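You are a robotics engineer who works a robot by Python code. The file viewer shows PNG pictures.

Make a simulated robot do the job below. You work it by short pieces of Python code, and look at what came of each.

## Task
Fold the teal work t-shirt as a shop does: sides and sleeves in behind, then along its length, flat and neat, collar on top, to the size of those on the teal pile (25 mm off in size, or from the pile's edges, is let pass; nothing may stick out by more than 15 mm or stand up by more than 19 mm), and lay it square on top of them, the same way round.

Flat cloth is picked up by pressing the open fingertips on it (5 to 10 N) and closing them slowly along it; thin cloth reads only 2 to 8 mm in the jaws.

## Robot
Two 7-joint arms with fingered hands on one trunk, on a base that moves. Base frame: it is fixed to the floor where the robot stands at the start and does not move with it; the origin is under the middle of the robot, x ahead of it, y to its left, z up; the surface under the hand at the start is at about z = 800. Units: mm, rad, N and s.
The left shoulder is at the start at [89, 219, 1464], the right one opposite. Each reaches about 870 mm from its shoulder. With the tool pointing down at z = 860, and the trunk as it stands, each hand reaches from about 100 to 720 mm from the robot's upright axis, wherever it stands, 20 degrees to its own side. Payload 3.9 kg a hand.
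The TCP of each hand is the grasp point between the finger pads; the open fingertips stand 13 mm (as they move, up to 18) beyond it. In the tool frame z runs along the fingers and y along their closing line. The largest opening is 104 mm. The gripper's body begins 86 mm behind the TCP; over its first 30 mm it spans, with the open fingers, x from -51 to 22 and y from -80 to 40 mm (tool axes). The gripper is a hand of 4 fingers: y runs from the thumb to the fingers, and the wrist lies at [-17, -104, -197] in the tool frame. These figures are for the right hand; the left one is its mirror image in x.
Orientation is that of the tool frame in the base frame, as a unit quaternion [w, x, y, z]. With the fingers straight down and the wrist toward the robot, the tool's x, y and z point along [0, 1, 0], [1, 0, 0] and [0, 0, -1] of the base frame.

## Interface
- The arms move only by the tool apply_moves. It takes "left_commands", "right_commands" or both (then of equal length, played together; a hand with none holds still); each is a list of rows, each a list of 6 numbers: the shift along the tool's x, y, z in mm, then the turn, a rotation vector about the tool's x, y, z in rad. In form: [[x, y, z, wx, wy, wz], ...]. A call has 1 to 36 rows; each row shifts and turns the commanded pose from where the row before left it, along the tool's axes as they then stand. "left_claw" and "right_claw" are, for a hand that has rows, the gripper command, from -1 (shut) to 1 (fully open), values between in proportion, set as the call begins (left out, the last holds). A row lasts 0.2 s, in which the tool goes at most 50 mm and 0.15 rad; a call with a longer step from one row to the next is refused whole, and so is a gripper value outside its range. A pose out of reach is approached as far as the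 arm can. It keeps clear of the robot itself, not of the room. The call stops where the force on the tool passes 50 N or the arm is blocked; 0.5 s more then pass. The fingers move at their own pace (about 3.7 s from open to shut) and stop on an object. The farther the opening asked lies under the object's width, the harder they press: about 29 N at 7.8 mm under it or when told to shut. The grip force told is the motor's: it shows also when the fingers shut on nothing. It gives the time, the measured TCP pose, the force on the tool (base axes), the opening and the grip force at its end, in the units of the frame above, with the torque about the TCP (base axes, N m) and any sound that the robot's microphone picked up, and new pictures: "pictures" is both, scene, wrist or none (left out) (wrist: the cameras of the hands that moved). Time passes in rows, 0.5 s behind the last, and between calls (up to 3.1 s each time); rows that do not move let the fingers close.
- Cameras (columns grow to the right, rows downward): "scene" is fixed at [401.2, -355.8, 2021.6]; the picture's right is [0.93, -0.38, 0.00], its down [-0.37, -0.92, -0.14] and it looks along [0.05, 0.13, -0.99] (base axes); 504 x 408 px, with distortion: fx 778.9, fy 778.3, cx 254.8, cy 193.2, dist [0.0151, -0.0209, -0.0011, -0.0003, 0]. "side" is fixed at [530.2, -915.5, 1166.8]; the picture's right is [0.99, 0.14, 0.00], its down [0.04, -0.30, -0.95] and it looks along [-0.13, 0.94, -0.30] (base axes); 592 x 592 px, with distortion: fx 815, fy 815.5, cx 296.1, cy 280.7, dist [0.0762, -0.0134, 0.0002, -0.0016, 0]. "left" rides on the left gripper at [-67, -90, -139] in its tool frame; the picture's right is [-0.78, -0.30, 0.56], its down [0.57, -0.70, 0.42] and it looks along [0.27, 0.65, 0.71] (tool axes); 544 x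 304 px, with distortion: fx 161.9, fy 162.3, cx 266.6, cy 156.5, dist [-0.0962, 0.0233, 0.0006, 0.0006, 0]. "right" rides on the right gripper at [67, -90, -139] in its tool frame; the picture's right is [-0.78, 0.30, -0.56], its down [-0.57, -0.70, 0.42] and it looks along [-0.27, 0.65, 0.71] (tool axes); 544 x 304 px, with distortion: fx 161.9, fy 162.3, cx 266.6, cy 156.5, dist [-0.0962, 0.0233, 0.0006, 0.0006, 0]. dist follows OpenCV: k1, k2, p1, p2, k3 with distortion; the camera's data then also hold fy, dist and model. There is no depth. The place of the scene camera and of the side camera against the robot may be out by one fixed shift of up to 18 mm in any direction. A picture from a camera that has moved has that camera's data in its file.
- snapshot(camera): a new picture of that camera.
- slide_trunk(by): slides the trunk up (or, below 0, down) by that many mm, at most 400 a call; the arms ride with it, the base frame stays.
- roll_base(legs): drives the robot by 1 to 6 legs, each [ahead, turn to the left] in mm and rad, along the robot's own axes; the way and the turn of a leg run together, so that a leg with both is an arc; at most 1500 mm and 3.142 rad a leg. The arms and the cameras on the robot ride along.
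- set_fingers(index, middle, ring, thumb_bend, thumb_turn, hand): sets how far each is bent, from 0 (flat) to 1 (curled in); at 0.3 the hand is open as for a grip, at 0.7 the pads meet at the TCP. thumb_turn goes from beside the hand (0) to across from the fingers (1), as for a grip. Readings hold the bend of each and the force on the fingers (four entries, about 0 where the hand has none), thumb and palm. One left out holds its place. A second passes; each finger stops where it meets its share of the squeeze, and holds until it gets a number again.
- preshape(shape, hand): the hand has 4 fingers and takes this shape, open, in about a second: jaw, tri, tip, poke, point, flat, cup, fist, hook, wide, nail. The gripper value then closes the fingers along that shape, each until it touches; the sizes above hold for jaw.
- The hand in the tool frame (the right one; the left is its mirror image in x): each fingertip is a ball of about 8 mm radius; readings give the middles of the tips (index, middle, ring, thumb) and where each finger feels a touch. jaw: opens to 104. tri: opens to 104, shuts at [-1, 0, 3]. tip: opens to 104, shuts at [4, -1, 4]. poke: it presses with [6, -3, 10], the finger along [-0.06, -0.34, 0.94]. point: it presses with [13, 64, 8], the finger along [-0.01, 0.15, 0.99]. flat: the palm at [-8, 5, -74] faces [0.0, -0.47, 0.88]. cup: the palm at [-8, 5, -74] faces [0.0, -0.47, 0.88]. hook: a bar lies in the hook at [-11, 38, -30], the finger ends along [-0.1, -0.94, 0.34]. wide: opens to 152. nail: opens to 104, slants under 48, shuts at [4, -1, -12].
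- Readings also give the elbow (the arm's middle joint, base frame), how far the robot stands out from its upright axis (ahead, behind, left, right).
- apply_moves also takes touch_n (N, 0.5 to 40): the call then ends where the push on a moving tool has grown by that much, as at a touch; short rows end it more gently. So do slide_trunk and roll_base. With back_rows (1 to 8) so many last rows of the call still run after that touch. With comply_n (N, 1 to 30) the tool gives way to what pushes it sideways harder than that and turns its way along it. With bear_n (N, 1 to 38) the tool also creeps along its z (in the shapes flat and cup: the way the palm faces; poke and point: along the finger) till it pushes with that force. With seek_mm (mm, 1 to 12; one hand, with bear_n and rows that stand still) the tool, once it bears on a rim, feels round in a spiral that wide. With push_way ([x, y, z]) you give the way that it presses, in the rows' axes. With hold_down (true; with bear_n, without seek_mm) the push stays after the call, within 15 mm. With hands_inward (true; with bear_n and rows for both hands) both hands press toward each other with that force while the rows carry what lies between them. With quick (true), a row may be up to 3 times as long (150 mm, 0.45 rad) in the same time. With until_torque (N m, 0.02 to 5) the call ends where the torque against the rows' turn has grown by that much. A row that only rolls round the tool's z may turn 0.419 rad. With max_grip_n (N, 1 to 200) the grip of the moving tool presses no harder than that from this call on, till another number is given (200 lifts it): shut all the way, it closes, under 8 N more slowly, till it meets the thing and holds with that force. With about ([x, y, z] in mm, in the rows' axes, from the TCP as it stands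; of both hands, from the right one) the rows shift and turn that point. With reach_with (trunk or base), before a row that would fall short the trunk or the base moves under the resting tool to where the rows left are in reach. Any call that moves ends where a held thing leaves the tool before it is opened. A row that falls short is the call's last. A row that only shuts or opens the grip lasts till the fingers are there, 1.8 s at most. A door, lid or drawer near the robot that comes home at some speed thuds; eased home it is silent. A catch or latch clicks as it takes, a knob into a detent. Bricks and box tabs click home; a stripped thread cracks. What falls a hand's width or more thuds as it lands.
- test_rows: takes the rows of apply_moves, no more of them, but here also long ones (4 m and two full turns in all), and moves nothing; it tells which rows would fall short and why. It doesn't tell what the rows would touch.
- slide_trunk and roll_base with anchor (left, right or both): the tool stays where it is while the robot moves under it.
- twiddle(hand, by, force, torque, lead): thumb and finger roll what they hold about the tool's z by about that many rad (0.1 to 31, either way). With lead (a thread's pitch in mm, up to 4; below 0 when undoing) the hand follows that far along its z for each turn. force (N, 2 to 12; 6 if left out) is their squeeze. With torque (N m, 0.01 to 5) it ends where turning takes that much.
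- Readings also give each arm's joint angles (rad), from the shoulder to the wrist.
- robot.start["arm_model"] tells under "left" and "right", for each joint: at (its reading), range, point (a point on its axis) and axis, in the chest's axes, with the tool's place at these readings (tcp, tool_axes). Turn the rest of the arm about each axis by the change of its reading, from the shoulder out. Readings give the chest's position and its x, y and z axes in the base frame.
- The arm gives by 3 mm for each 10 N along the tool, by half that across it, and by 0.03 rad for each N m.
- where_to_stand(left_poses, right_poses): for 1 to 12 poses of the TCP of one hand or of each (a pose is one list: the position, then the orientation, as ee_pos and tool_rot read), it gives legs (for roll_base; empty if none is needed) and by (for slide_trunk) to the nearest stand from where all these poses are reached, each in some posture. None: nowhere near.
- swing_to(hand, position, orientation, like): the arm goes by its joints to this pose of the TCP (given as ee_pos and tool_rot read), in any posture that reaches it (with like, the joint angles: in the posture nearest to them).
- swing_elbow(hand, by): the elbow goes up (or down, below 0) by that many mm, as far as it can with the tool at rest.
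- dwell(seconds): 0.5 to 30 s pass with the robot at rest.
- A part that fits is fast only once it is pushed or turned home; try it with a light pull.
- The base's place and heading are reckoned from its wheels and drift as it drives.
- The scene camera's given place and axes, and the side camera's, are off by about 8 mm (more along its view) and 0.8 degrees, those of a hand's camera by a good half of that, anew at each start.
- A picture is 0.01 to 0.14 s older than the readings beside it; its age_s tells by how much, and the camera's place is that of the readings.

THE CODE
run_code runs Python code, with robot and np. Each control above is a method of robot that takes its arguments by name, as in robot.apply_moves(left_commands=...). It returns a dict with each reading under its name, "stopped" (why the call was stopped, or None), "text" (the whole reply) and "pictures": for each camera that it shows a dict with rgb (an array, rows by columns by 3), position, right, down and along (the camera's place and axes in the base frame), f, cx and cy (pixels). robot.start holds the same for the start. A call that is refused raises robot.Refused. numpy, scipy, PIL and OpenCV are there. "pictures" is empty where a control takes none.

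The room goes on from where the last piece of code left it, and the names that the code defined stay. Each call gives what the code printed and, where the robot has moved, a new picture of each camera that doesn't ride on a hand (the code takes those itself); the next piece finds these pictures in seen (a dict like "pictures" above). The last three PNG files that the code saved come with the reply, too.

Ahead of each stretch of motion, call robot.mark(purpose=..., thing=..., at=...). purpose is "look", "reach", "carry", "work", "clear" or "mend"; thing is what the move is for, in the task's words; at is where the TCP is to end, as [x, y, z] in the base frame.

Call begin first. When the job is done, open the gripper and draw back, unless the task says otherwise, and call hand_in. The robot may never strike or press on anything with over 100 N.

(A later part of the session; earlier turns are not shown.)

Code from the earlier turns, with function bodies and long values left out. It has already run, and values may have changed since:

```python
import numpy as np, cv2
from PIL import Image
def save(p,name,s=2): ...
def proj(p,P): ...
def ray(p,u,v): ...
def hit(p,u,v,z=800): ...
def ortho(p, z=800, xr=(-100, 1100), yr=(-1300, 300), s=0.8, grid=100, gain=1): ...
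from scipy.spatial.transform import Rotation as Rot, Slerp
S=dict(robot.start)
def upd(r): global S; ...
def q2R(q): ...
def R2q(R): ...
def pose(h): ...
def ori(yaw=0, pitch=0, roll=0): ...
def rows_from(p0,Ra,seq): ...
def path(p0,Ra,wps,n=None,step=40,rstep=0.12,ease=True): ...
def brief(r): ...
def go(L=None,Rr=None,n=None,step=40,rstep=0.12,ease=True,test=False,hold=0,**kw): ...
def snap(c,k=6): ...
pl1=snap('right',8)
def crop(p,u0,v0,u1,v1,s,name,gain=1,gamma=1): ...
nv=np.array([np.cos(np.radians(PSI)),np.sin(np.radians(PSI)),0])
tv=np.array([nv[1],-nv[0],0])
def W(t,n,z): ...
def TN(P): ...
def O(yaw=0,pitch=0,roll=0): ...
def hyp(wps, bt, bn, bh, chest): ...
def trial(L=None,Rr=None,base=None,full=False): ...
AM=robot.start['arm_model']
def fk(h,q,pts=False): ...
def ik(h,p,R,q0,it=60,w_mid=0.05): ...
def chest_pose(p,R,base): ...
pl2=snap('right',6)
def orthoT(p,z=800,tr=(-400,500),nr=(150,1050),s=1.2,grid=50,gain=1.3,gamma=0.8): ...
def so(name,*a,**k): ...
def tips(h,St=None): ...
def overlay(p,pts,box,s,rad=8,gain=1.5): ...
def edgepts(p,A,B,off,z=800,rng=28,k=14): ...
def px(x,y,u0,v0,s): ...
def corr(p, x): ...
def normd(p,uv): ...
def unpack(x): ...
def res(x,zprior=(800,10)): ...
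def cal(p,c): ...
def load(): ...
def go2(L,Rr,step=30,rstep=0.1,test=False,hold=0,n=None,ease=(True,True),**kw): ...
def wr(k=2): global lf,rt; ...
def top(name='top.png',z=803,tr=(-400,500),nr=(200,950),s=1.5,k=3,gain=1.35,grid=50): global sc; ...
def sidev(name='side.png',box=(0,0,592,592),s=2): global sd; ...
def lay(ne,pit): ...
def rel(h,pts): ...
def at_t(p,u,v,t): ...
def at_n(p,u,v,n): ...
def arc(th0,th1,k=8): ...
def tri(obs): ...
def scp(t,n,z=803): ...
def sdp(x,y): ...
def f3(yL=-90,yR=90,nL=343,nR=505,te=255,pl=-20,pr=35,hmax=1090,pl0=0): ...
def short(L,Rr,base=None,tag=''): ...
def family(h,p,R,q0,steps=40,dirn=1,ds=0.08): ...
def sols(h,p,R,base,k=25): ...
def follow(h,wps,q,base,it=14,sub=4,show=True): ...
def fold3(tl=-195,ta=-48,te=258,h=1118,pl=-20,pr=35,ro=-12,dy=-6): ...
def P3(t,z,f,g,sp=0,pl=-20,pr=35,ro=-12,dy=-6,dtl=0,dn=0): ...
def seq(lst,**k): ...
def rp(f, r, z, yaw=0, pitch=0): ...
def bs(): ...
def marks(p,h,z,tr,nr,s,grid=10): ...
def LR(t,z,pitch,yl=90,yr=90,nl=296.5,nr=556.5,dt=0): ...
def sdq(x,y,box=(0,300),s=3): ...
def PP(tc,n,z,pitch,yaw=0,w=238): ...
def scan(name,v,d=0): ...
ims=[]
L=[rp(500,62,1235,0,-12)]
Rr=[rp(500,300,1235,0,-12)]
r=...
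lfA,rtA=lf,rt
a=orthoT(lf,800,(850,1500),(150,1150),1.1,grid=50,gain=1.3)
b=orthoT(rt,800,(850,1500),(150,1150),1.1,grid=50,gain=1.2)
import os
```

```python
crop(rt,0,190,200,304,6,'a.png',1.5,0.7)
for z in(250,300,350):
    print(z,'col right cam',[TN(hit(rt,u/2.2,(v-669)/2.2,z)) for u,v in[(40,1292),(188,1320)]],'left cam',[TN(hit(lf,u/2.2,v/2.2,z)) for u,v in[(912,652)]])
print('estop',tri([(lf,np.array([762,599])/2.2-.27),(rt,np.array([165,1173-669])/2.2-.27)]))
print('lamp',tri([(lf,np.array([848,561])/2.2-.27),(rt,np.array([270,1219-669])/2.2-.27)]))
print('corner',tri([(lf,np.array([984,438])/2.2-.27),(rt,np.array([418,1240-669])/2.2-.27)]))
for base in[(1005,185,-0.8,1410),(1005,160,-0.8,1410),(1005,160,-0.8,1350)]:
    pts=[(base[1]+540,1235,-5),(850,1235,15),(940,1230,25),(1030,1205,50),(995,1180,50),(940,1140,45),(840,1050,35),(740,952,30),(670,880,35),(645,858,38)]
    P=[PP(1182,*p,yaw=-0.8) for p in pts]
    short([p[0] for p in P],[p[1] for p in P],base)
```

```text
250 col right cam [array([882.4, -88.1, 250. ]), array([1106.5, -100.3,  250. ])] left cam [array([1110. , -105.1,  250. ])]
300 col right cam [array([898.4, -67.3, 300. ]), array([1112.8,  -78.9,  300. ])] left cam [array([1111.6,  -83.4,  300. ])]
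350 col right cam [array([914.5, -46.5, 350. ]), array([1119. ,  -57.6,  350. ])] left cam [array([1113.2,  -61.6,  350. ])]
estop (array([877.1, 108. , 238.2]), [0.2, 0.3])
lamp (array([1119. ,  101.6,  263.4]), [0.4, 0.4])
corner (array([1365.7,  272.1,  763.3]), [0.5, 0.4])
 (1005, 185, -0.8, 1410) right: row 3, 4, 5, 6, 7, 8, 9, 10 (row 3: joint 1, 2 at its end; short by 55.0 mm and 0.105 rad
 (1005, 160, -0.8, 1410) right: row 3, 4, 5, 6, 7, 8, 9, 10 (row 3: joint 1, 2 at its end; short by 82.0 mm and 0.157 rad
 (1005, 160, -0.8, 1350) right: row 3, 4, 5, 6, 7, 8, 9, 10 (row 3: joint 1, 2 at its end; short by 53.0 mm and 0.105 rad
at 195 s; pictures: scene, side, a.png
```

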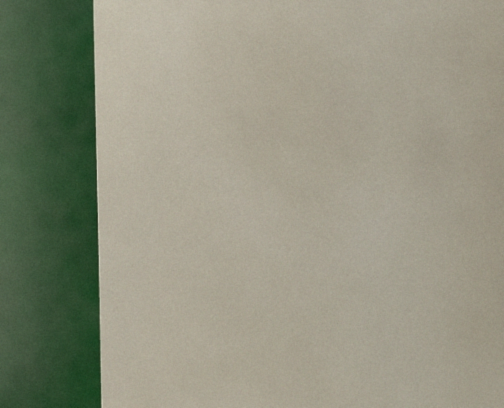

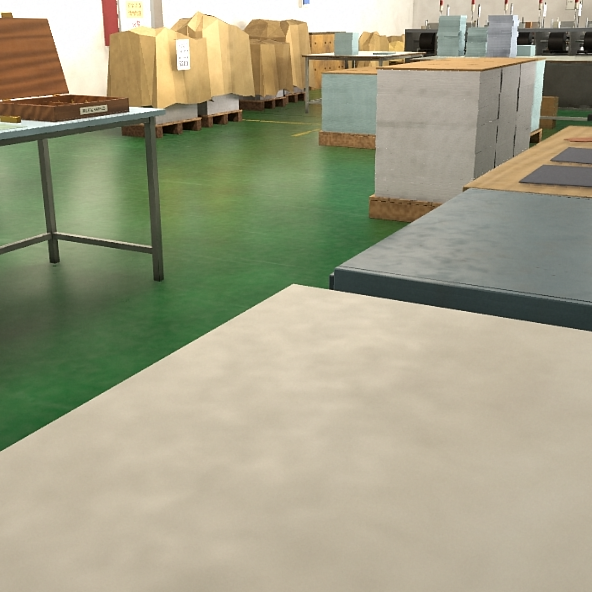

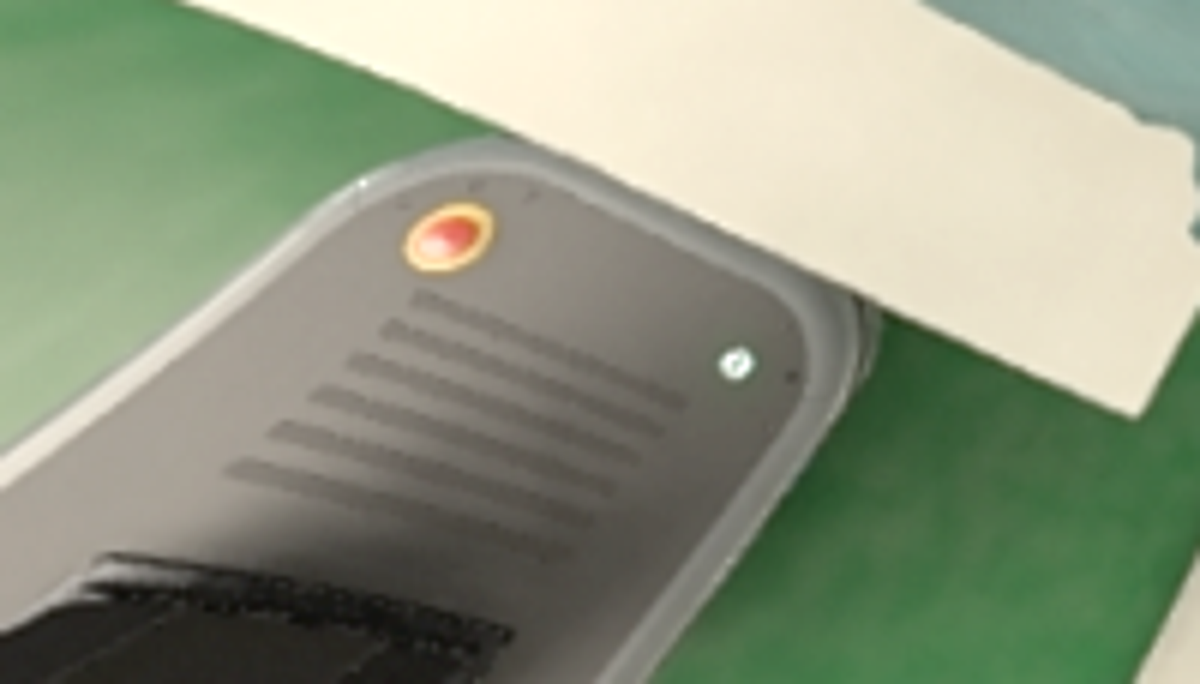

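```python
for h in('left','right'):print(S[h+'_joint angles'],TN(S[h+'_elbow']))
print(robot.start['arm_model']['right']['range'])
base=(1005,185,-0.8,1410)
pts=[(base[1]+540,1235,-5),(850,1235,15),(940,1230,25),(1030,1205,50)]
P=[PP(1182,*p,yaw=-0.8) for p in pts]
trial([p[0] for p in P],[p[1] for p in P],base)
```

```text
[1.527, 0.702, -1.328, 2.011, 1.187, -1.511, 1.632] [ 715.3  337.3 1450. ]
[-0.616, 2.15, 0.548, 2.211, 1.557, -0.855, 0.92] [1470.2   68.8 1553.8]
[[-1.15192, 2.96706], [-0.40143, 2.56563], [-2.56563, 2.56563], [0.03491, 2.51327], [-2.86234, 2.86234], [-2.00713, 2.00713], [-3.00197, 3.00197]]
(1005, 185, -0.8, 1410) right hand would fall short: row 3, 4 (row 3: joint 1, 2 at its end (1 is at the shoulder); short by 55.0 mm and 0.105 rad; another posture of the arm reaches the last pose; with reach_with the robot looks for a place from which the rows are in reach)
at 195 s; pictures: scene, side
```

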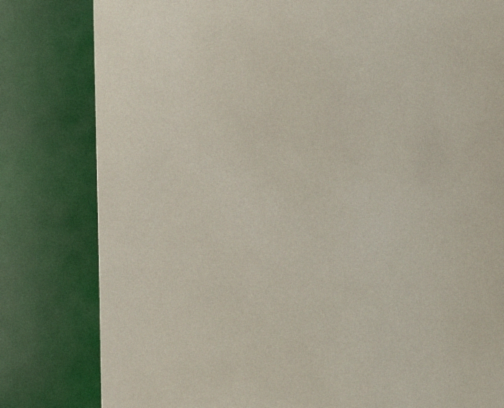

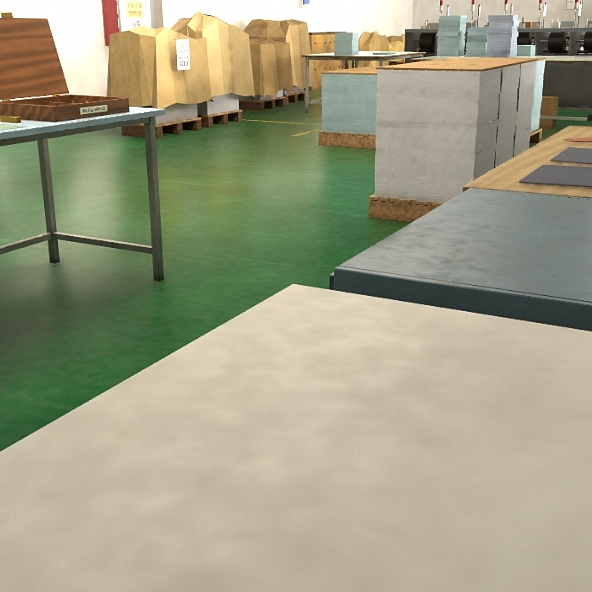

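```python
base=(1005,185,-0.8,1410)
tail=[(1030,1205,50),(995,1180,50),(940,1140,45),(840,1050,35),(740,952,30),(670,880,35),(645,858,38)]
for head in([(700,1235,5),(730,1235,20),(850,1235,22),(940,1230,25)],[(720,1230,15),(760,1225,30),(850,1225,30),(940,1225,30)],[(730,1225,20),(780,1220,40),(940,1220,40)]):
    P=[PP(1182,*p,yaw=-0.8) for p in head+tail]
    short([p[0] for p in P],[p[1] for p in P],base,str(head))
P=[PP(1182,*p,yaw=-0.8) for p in [(685,1235,-12),(725,1235,0),(780,1235,15),(850,1235,20),(940,1230,25)]+tail]
follow('right',[p[1] for p in P],np.array(S['right_joint angles']),base)
```

```text
[(700, 1235, 5), (730, 1235, 20), (850, 1235, 22), (940, 1230, 25)] (1005, 185, -0.8, 1410) right: row 4, 5, 6, 7, 8, 9, 10, 11 (row 4: joint 1, 2 at its end; short by 53.0 mm and 0.035 rad
[(720, 1230, 15), (760, 1225, 30), (850, 1225, 30), (940, 1225, 30)] (1005, 185, -0.8, 1410) right: row 4, 5, 6, 7, 8, 9, 10, 11 (row 4: joint 1, 2 at its end; short by 60.0 mm and 0.0 rad
[(730, 1225, 20), (780, 1220, 40), (940, 1220, 40)] (1005, 185, -0.8, 1410) right: row 3, 4, 5, 6, 7, 8, 9, 10 (row 3: joint 1, 2 at its end; short by 77.0 mm and 0.0 rad
[1301.  685. 1235.] [-0.6  2.3  0.5  2.2  1.6 -0.8  0.9] 0.0 [ 145. -448.  165.]
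[1301.  725. 1235.] [-0.6  2.3  0.4  2.2  1.2 -0.6  1.2] 0.0 [ 149. -447.  163.]
[1301.  780. 1235.] [-0.8  2.3  0.5  2.1  0.5 -0.5  1.8] 0.0 [ 171. -446.  149.]
[1301.  850. 1235.] [-1.1  2.5  0.6  1.8  0.3 -0.4  2.1] 0.0 [ 219. -421.  138.]
[1301.  940. 1230.] [-1.1  2.5  0.7  1.4 -0.1 -0.2  2.5] 122.5 [ 238. -405.  134.]
[1301. 1030. 1205.] [-1.1  2.5  0.6  1.4 -0.5 -0.8  3. ] 245.4 [ 237. -407.  132.]
[1301.  995. 1180.] [-1.1  2.5  0.6  1.4 -0.5 -0.9  3. ] 234.0 [ 237. -408.  132.]
[1301.  940. 1140.] [-1.1  2.5  0.5  1.4 -0.5 -0.9  3. ] 261.2 [ 236. -409.  131.]
[1301.  840. 1050.] [-1.1  2.5  0.4  1.6 -0.5 -1.   3. ] 249.3 [ 235. -411.  129.]
[1301.  740.  952.] [-1.1  2.5  0.3  1.8 -0.5 -1.3  3. ] 318.9 [ 233. -414.  128.]
[1301.  670.  880.] [-1.1  2.5  0.2  2.  -0.5 -1.9  3. ] 458.6 [ 232. -415.  127.]
[1301.  645.  858.] [-1.1  2.5  0.2  2.  -0.5 -2.   3. ] 500.0 [ 232. -415.  128.]
at 195 s; pictures: scene, side
```

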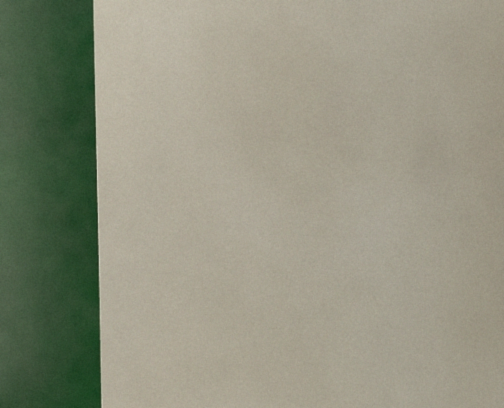

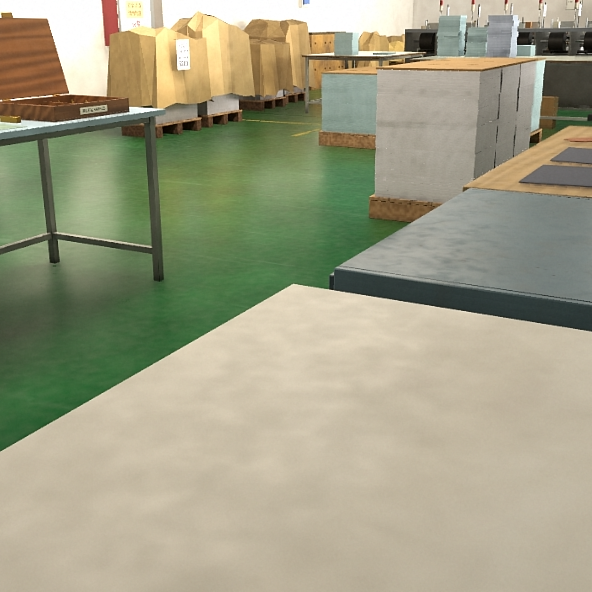

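```python
robot.mark(purpose='carry',thing='folded teal t-shirt',at=list(pose('right')[0]))
r=upd(robot.swing_elbow(hand='right',by=-250));print(r['stopped']);load()
for h in('left','right'):print(S[h+'_joint angles'],TN(S[h+'_elbow']))
print(S['stands out'])
for base in[(1005,185,-0.8,1410),(1005,200,-0.8,1410)]:
    P=[PP(1182,*p,yaw=-0.8) for p in [(760,1235,0),(850,1235,15),(940,1230,25)]+tail]
    short([p[0] for p in P],[p[1] for p in P],base)
```

```text
None
left TN [1083.9  453.6 1236.1] F [-1.   0.   0.7] M [-22.3 -14.2 -58.3] cop y None cop x None tips z [1231.4 1230.6 1236.3 1236.7] w 0.0 [0.0, 0.0, 0.1, 0.1, 0.0, 0.0]
right TN [1321.6  440.8 1235.7] F [1.6 0.2 1.2] M [-39.4 -68.9  14.2] cop y -33.4 cop x 58.4 tips z [1232.4 1229.6 1234.4 1237.4] w 0.0 [0.1, 0.0, 0.1, 0.0, 0.0, 0.1]
[1.529, 0.702, -1.328, 2.011, 1.187, -1.511, 1.632] [ 715.3  337.3 1450. ]
[-1.011, 2.079, 0.958, 2.189, 1.482, -0.944, 0.911] [1481.9   66.6 1529. ]
[560.0, 240.0, 360.0, 560.0]
 (1005, 185, -0.8, 1410) right: row 3, 4, 5, 6, 7, 8, 9, 10 (row 3: joint 1, 2 at its end; short by 55.0 mm and 0.105 rad
 (1005, 200, -0.8, 1410) right: row 3, 4, 5, 6, 7, 8, 9, 10 (row 3: joint 1, 2 at its end; short by 39.0 mm and 0.07 rad
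at 197 s; pictures: scene, side
```

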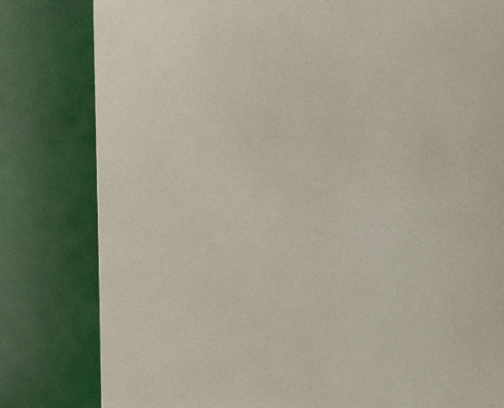

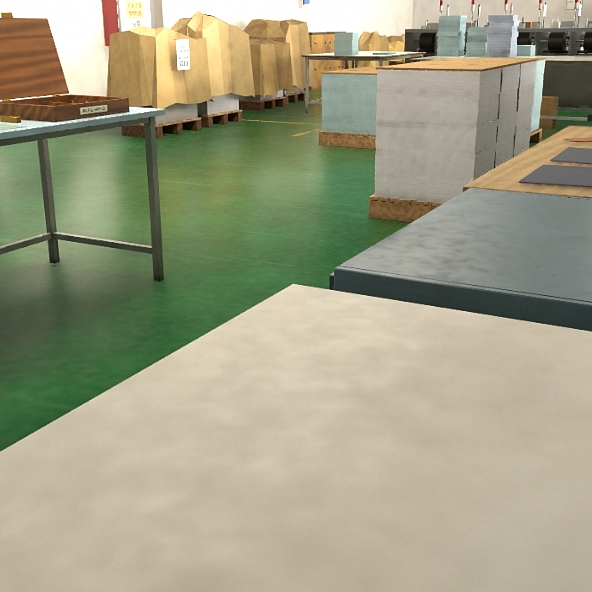

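```python
bt,bn,bh=bs();cur=(bt,bn,bh,S['chest position'][2])
def selfmotion(h,p,R,q,base,sign=-1,n=400):
    lim=np.array(AM[h]['range']);pc,Rc=chest_pose(p,R,base);q=np.array(q,float);prev=None;out=[]
    for k in range(n):
        pp,Rt,P,A=fk(h,q,True);J=np.vstack([np.cross(A,pp-P).T/300,A.T])
        nv_=np.linalg.svd(J)[2][-1]
        if prev is None:
            dz=fk(h,q+0.01*nv_,True)[2][3][2]-P[3][2];nv_=nv_*np.sign(dz)*sign
        elif nv_@prev<0: nv_=-nv_
        prev=nv_;e=np.r_[(pc-pp)/300,Rot.from_matrix(Rc@Rt.T).as_rotvec()]
        q=q+0.02*nv_+np.linalg.pinv(J)@e
        out.append((q.copy(),P[3].copy()))
        if (q<lim[:,0]).any() or (q>lim[:,1]).any() or P[3][2]<-200: break
    return out
q0=np.array(S['right_joint angles'])
for f,p in[(500,0),(500,5),(500,10),(500,15),(500,20),(500,25),(480,10),(480,20)]:
    w=rp(f,300,1236,0,p);q=q0.copy();w0=pose('right')
    for s in np.linspace(0,1,8)[1:]:
        q,e,er,P=ik('right',*chest_pose(w0[0]*(1-s)+w[0]*s,Slerp([0,1],Rot.concatenate([w0[1],w[1]]))(s),cur),q,10,0)
    o=selfmotion('right',*w,q,cur);print(f,p,q.round(2),P[3].round(),'->',o[-1][0].round(2),o[-1][1].round(),len(o))
far=[(700,1235,20),(760,1230,25),(845,1205,50)]
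for head in([(500,1236,10)],[(500,1236,20)],[(500,1236,30)],[(480,1236,20)],[(500,1200,20)],[(480,1200,15),(600,1200,20)]):
    short([rp(f,62,z,0,p) for f,z,p in head+far],[rp(f,300,z,0,p) for f,z,p in head+far],None,str(head))
```

```text
base t,n [1000.5  -47.7] heading -2.3 chest 1409.8
500 0 [-1.   1.9  0.9  2.3  1.1 -0.8  1.1] [ 100. -492.  101.] -> [-1.2  1.9  1.   2.3  1.1 -0.8  1.1] [ 100. -492.  101.] 8
500 5 [-1.1  1.9  0.9  2.4  0.9 -0.8  1.2] [  87. -496.   93.] -> [ 0.1  0.8  0.   2.4  0.6 -1.6  0.5] [ 124. -425. -202.] 131
500 10 [-1.1  1.9  0.8  2.4  0.7 -0.7  1.3] [  75. -499.   86.] -> [ 0.   0.8  0.1  2.5  0.6 -1.5  0.6] [ 101. -431. -201.] 119
500 15 [-1.1  1.8  0.8  2.4  0.5 -0.7  1.4] [  65. -501.   80.] -> [-0.1  0.8  0.1  2.5  0.5 -1.4  0.6] [  78. -432. -201.] 112
500 20 [-1.1  1.8  0.7  2.4  0.3 -0.7  1.6] [  57. -503.   75.] -> [-0.2  0.8  0.   2.5  0.4 -1.2  0.6] [  55. -433. -200.] 107
500 25 [-1.1  1.8  0.6  2.4  0.  -0.6  1.7] [  51. -504.   71.] -> [-0.3  1.   0.   2.5  0.3 -1.   0.8] [  27. -470. -147.] 88
480 10 [-1.1  1.8  0.8  2.5  0.7 -0.8  1.3] [  55. -503.   76.] -> [-0.4  1.5  0.2  2.5  0.8 -1.   1.1] [  52. -513.   -5.] 50
480 20 [-1.1  1.7  0.7  2.5  0.2 -0.7  1.5] [  34. -505.   63.] -> [-0.8  1.6  0.5  2.5  0.3 -0.7  1.4] [  29. -509.   36.] 20
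[(500, 1236, 10)] None every row is in reach
[(500, 1236, 20)] None every row is in reach
[(500, 1236, 30)] None every row is in reach
[(480, 1236, 20)] None right: row 3, 4 (row 3: joint 1, 2 at its end; short by 50.0 mm and 0.07 rad
[(500, 1200, 20)] None every row is in reach
[(480, 1200, 15), (600, 1200, 20)] None every row is in reach
at 197 s; pictures: scene, side
```

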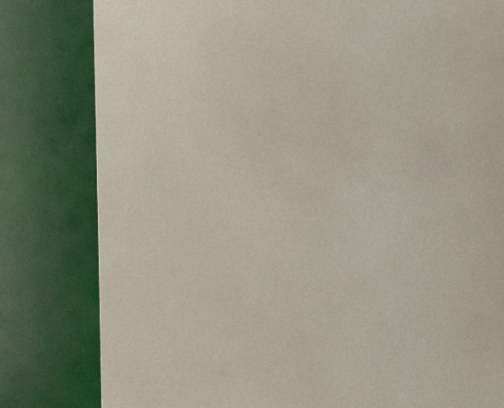

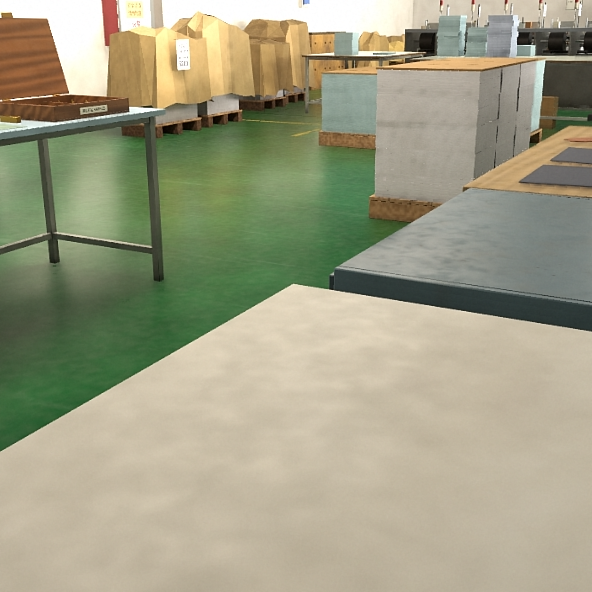

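```python
robot.mark(purpose='carry',thing='folded teal t-shirt',at=list(W(1182,690,1236)))
r=upd(robot.roll_base(legs=[[238,np.radians(1.4)]]));print(r['stopped'],r['text'][:100]);load();bs();print(S['stands out'])
wr(4);lfB,rtB=lf,rt
a=orthoT(lf,838,(950,1450),(500,1100),1.5,grid=50,gain=1.3);b=orthoT(rt,838,(950,1450),(500,1100),1.5,grid=50,gain=1.2)
Image.fromarray(np.hstack([a,b])).save('o.png')
```

```text
None clock: 199.8
left_ee_pos: [292.5, -1246.6, 1234.9]
left_tool_rot: [-0.088, 0.82, 0.562, -0.061]
left
left TN [1077.5  691.8 1234.9] F [-0.8  0.2  0.6] M [-10.9 -38.  -42.9] cop y None cop x None tips z [1230.2 1229.4 1235.1 1235.6] w 0.0 [0.0, 0.1, 0.0, 0.1, 0.0, 0.0]
right TN [1315.   685.  1234.4] F [1.5 0.2 1.3] M [-37.6 -67.8  24.3] cop y -29.4 cop x 53.0 tips z [1231.1 1228.3 1233.1 1236.1] w 0.0 [0.0, 0.0, 0.0, 0.0, 0.0, 0.0]
base t,n [1006.5  189.3] heading -1.0 chest 1409.6
[560.0, 240.0, 360.0, 560.0]
at 203 s; pictures: scene, side, wrists.png, o.png
```

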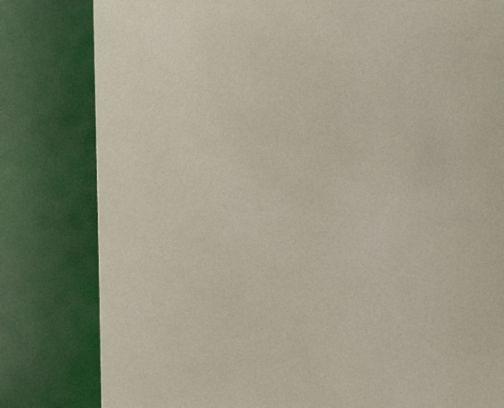

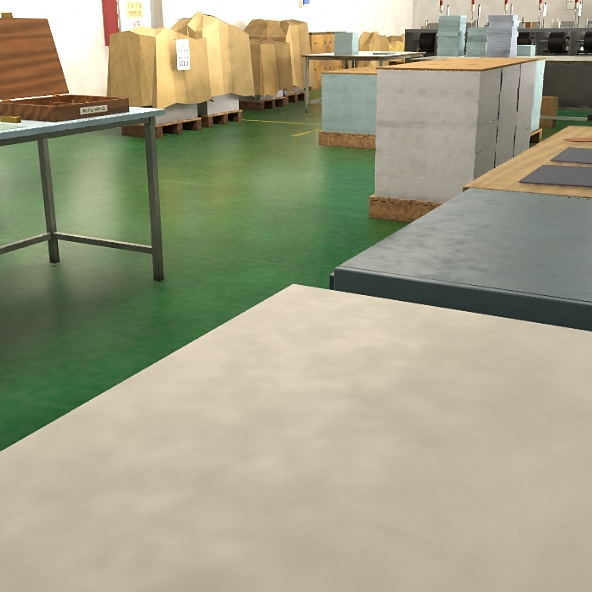

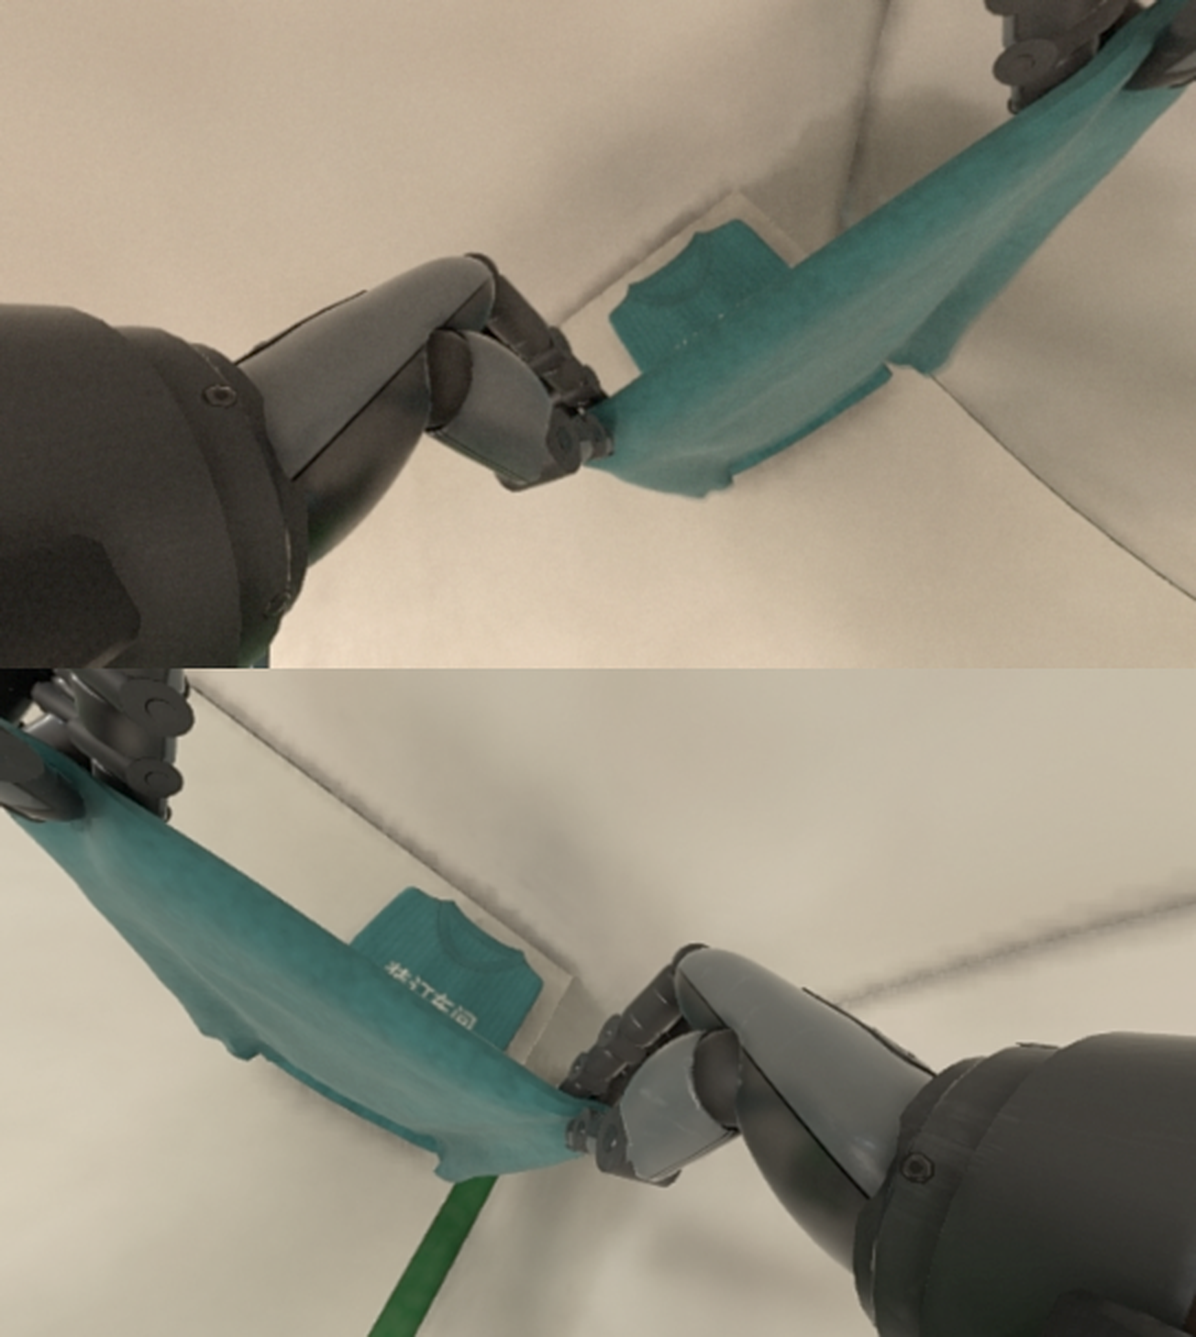

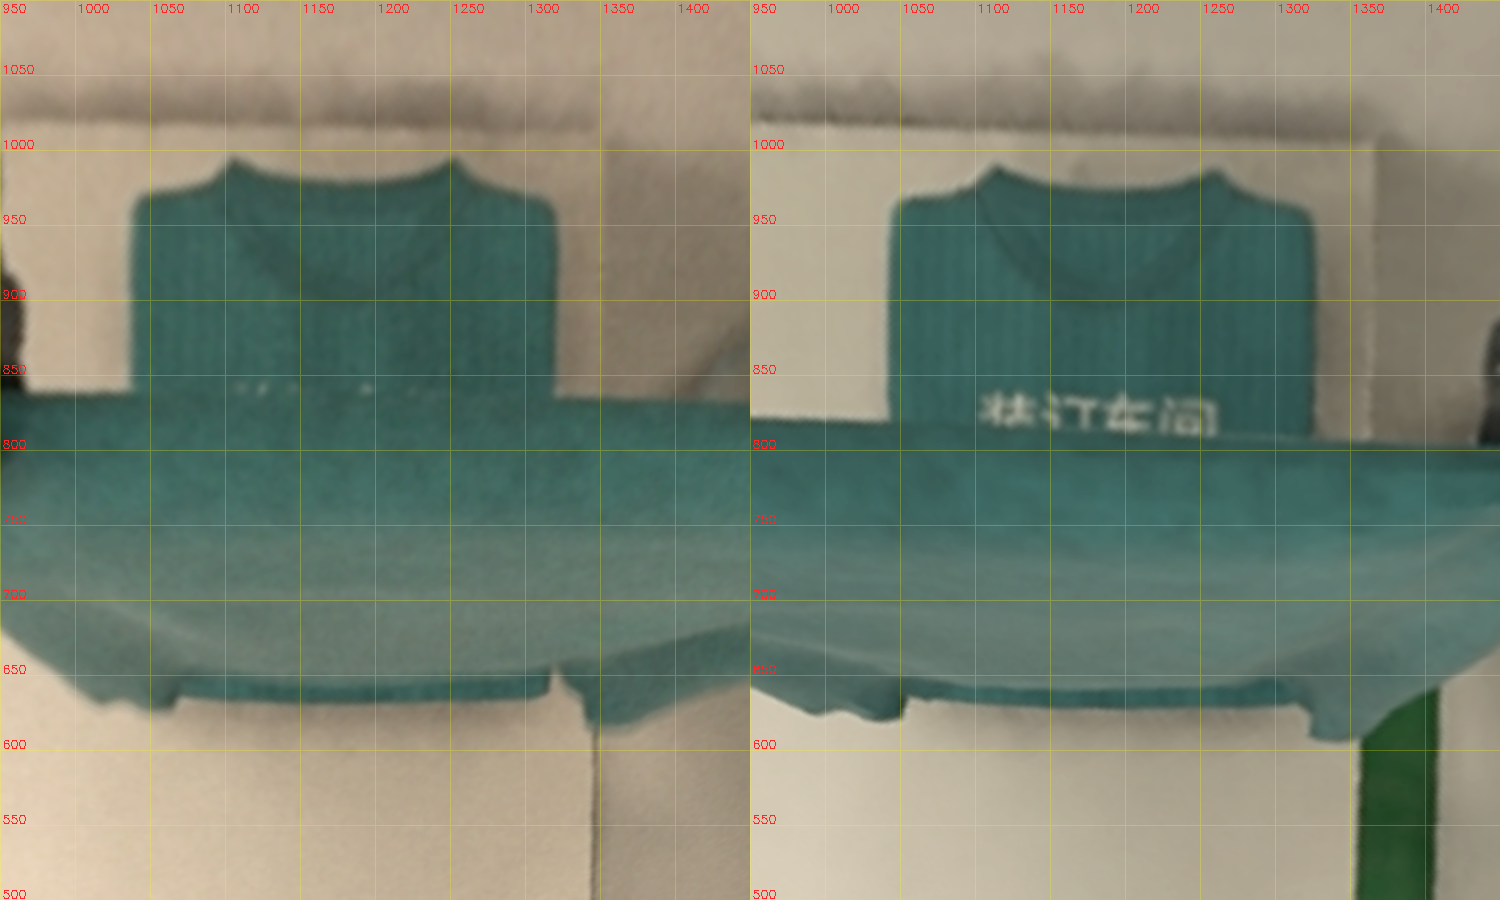

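```python
A=[];b=[]
for p,(x,y) in[(lfA,(765,100)),(lfA,(768,200)),(lfB,(866,110)),(lfB,(848,200)),(rtA,(900,857-669)),(rtA,(1100,755-669)),(rtB,(1000,960-669)),(rtB,(1150,912-669))]:
    d=ray(p,x/2.2,y/2.2);dt,dn=d@tv,d@nv;c=TN(p['position']);nrm=np.array([-dn,dt])/np.hypot(dt,dn);A.append(nrm);b.append(nrm@c[:2])
x=np.linalg.lstsq(np.array(A),np.array(b),rcond=None)[0];print('room corner',x,np.array(A)@x-np.array(b))
TC=1186;YW=-0.9
def PL(n,z,p,tc=None,yaw=None,w=238):
    tc=TC if tc is None else tc;yaw=YW if yaw is None else yaw
    a=np.radians(yaw);tc=tc-(n-810)*np.sin(a)
    return (W(tc-w/2*np.cos(a),n-w/2*np.sin(a),z),O(yaw,p)),(W(tc+w/2*np.cos(a),n+w/2*np.sin(a),z),O(yaw,p))
P=[PL(689,1235,15,tc=1194),PL(790,1230,24),PL(920,1218,36),PL(1018,1198,48)]
r=go2([p[0] for p in P],[p[1] for p in P],step=24,test=True)
P2=P+[PL(1018,1158,48),PL(975,1140,45),PL(930,1112,40),PL(840,1035,32),PL(740,937,30),PL(668,866,35),PL(643,856,38)]
short([p[0] for p in P2],[p[1] for p in P2])
```

```text
room corner [1662.6 1034.6] [-12.3 -25.   -5.3   0.6  10.2  14.9  12.    5. ]
21 every row is in reach
 None every row is in reach
at 203 s; pictures: scene, side
```

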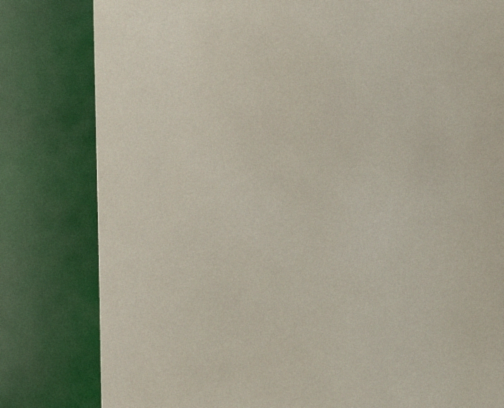

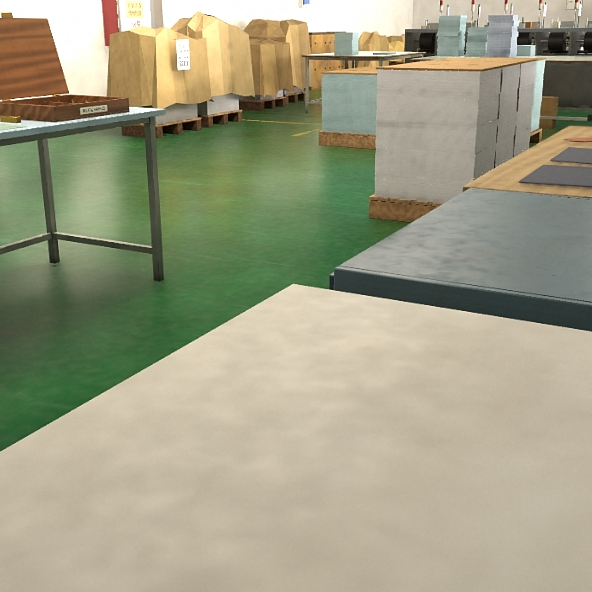

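```python
robot.mark(purpose='carry',thing='folded teal t-shirt onto the teal pile',at=list(W(1186,1012,1200)))
P=[PL(689,1235,15,tc=1194),PL(790,1232,24),PL(920,1222,36),PL(1011,1202,48)]
r=go2([p[0] for p in P],[p[1] for p in P],step=21,test=True)
if 'every row' in r['text']:
    r=go2([p[0] for p in P],[p[1] for p in P],step=21)
    for h in('left','right'):print(S[h+'_joint angles'],TN(S[h+'_elbow']))
    bs();wr(2)
```

```text
23 every row is in reach
rows 23 stopped None t 208.9
left TN [1069.8 1010.6 1202.8] F [-0.5 -0.1  0.5] M [  76.7 -108.2   30.1] cop y None cop x None tips z [1202.7 1201.1 1202.9 1191.1] w 0.0 [0.0, 0.0, 0.0, 0.1, 0.0, 0.0]
right TN [1308.2 1007.2 1202.4] F [ 2.3 -0.9  0.6] M [-105.2 -142.6   95.9] cop y None cop x None tips z [1200.2 1201.5 1203.2 1190.2] w 0.0 [0.0, 0.0, 0.0, 0.1, 0.1, 0.0]
[1.412, 0.293, -1.801, 0.883, -0.094, -0.885, 2.154] [ 809.5  568.8 1366. ]
[0.613, 0.572, -0.415, 1.126, -0.518, -0.248, 1.274] [1358.9  449.4 1227. ]
base t,n [1006.5  189.3] heading -1.0 chest 1409.0
at 211 s; pictures: scene, side, wrists.png
```

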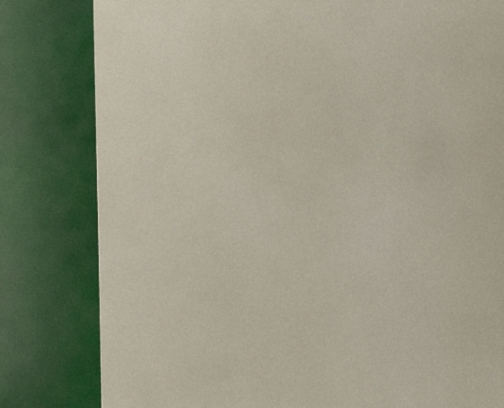

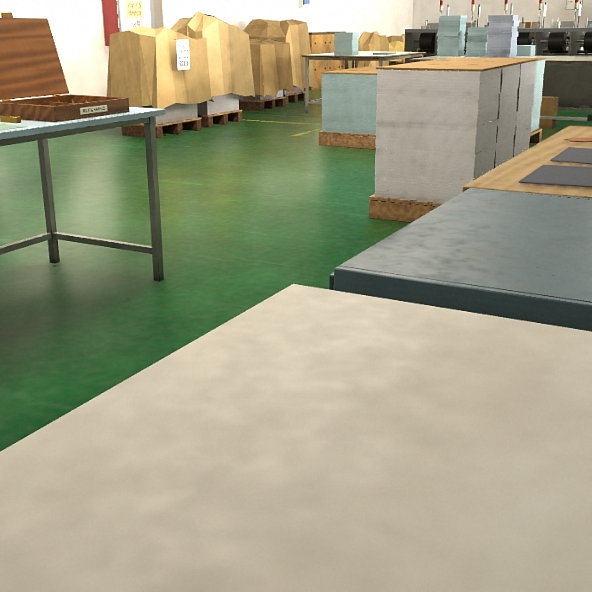

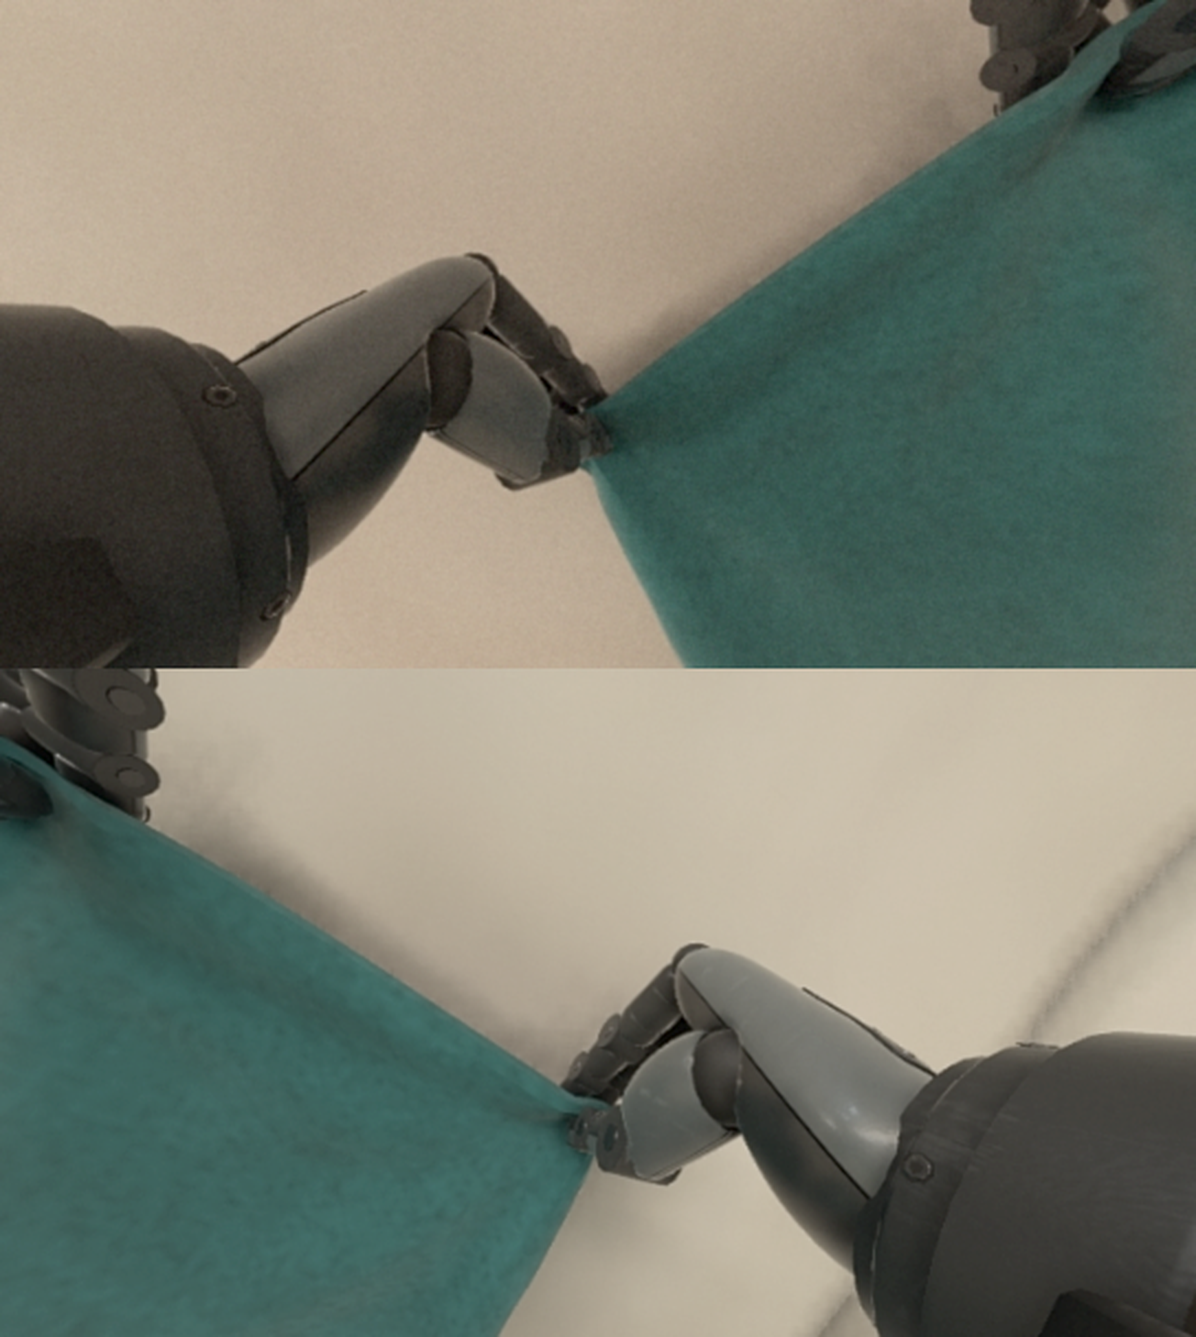

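```python
robot.mark(purpose='carry',thing='folded teal t-shirt onto the teal pile',at=list(W(1186,865,1050)))
P=[PL(1009,1160,46),PL(998,1144,43),PL(970,1128,38),PL(930,1102,30),PL(865,1048,18)]
r=go2([p[0] for p in P],[p[1] for p in P],step=16,test=True)
if 'every row' in r['text']:
    r=go2([p[0] for p in P],[p[1] for p in P],step=16)
    wr(3)
    a=orthoT(lf,840,(980,1380),(680,1000),1.8,grid=20,gain=1.6);b=orthoT(rt,840,(980,1380),(680,1000),1.8,grid=20,gain=1.5)
    Image.fromarray(np.hstack([a,b])).save('o.png')
```

```text
17 every row is in reach
rows 17 stopped None t 214.9
left TN [1068.8  867.5 1047.4] F [-0.2  0.5  0.3] M [ 46.  -59.   22.6] cop y None cop x None tips z [1044.8 1043.7 1047.5 1040.4] w 0.0 [0.0, 0.0, 0.0, 0.0, 0.0, 0.0]
right TN [1305.2  864.2 1047.7] F [1.2 0.  0.5] M [-69.6 -88.3  44.1] cop y None cop x None tips z [1044.5 1043.4 1047.1 1041. ] w 0.0 [0.0, 0.1, 0.0, 0.0, 0.0, 0.0]
at 217 s; pictures: scene, side, wrists.png, o.png
```

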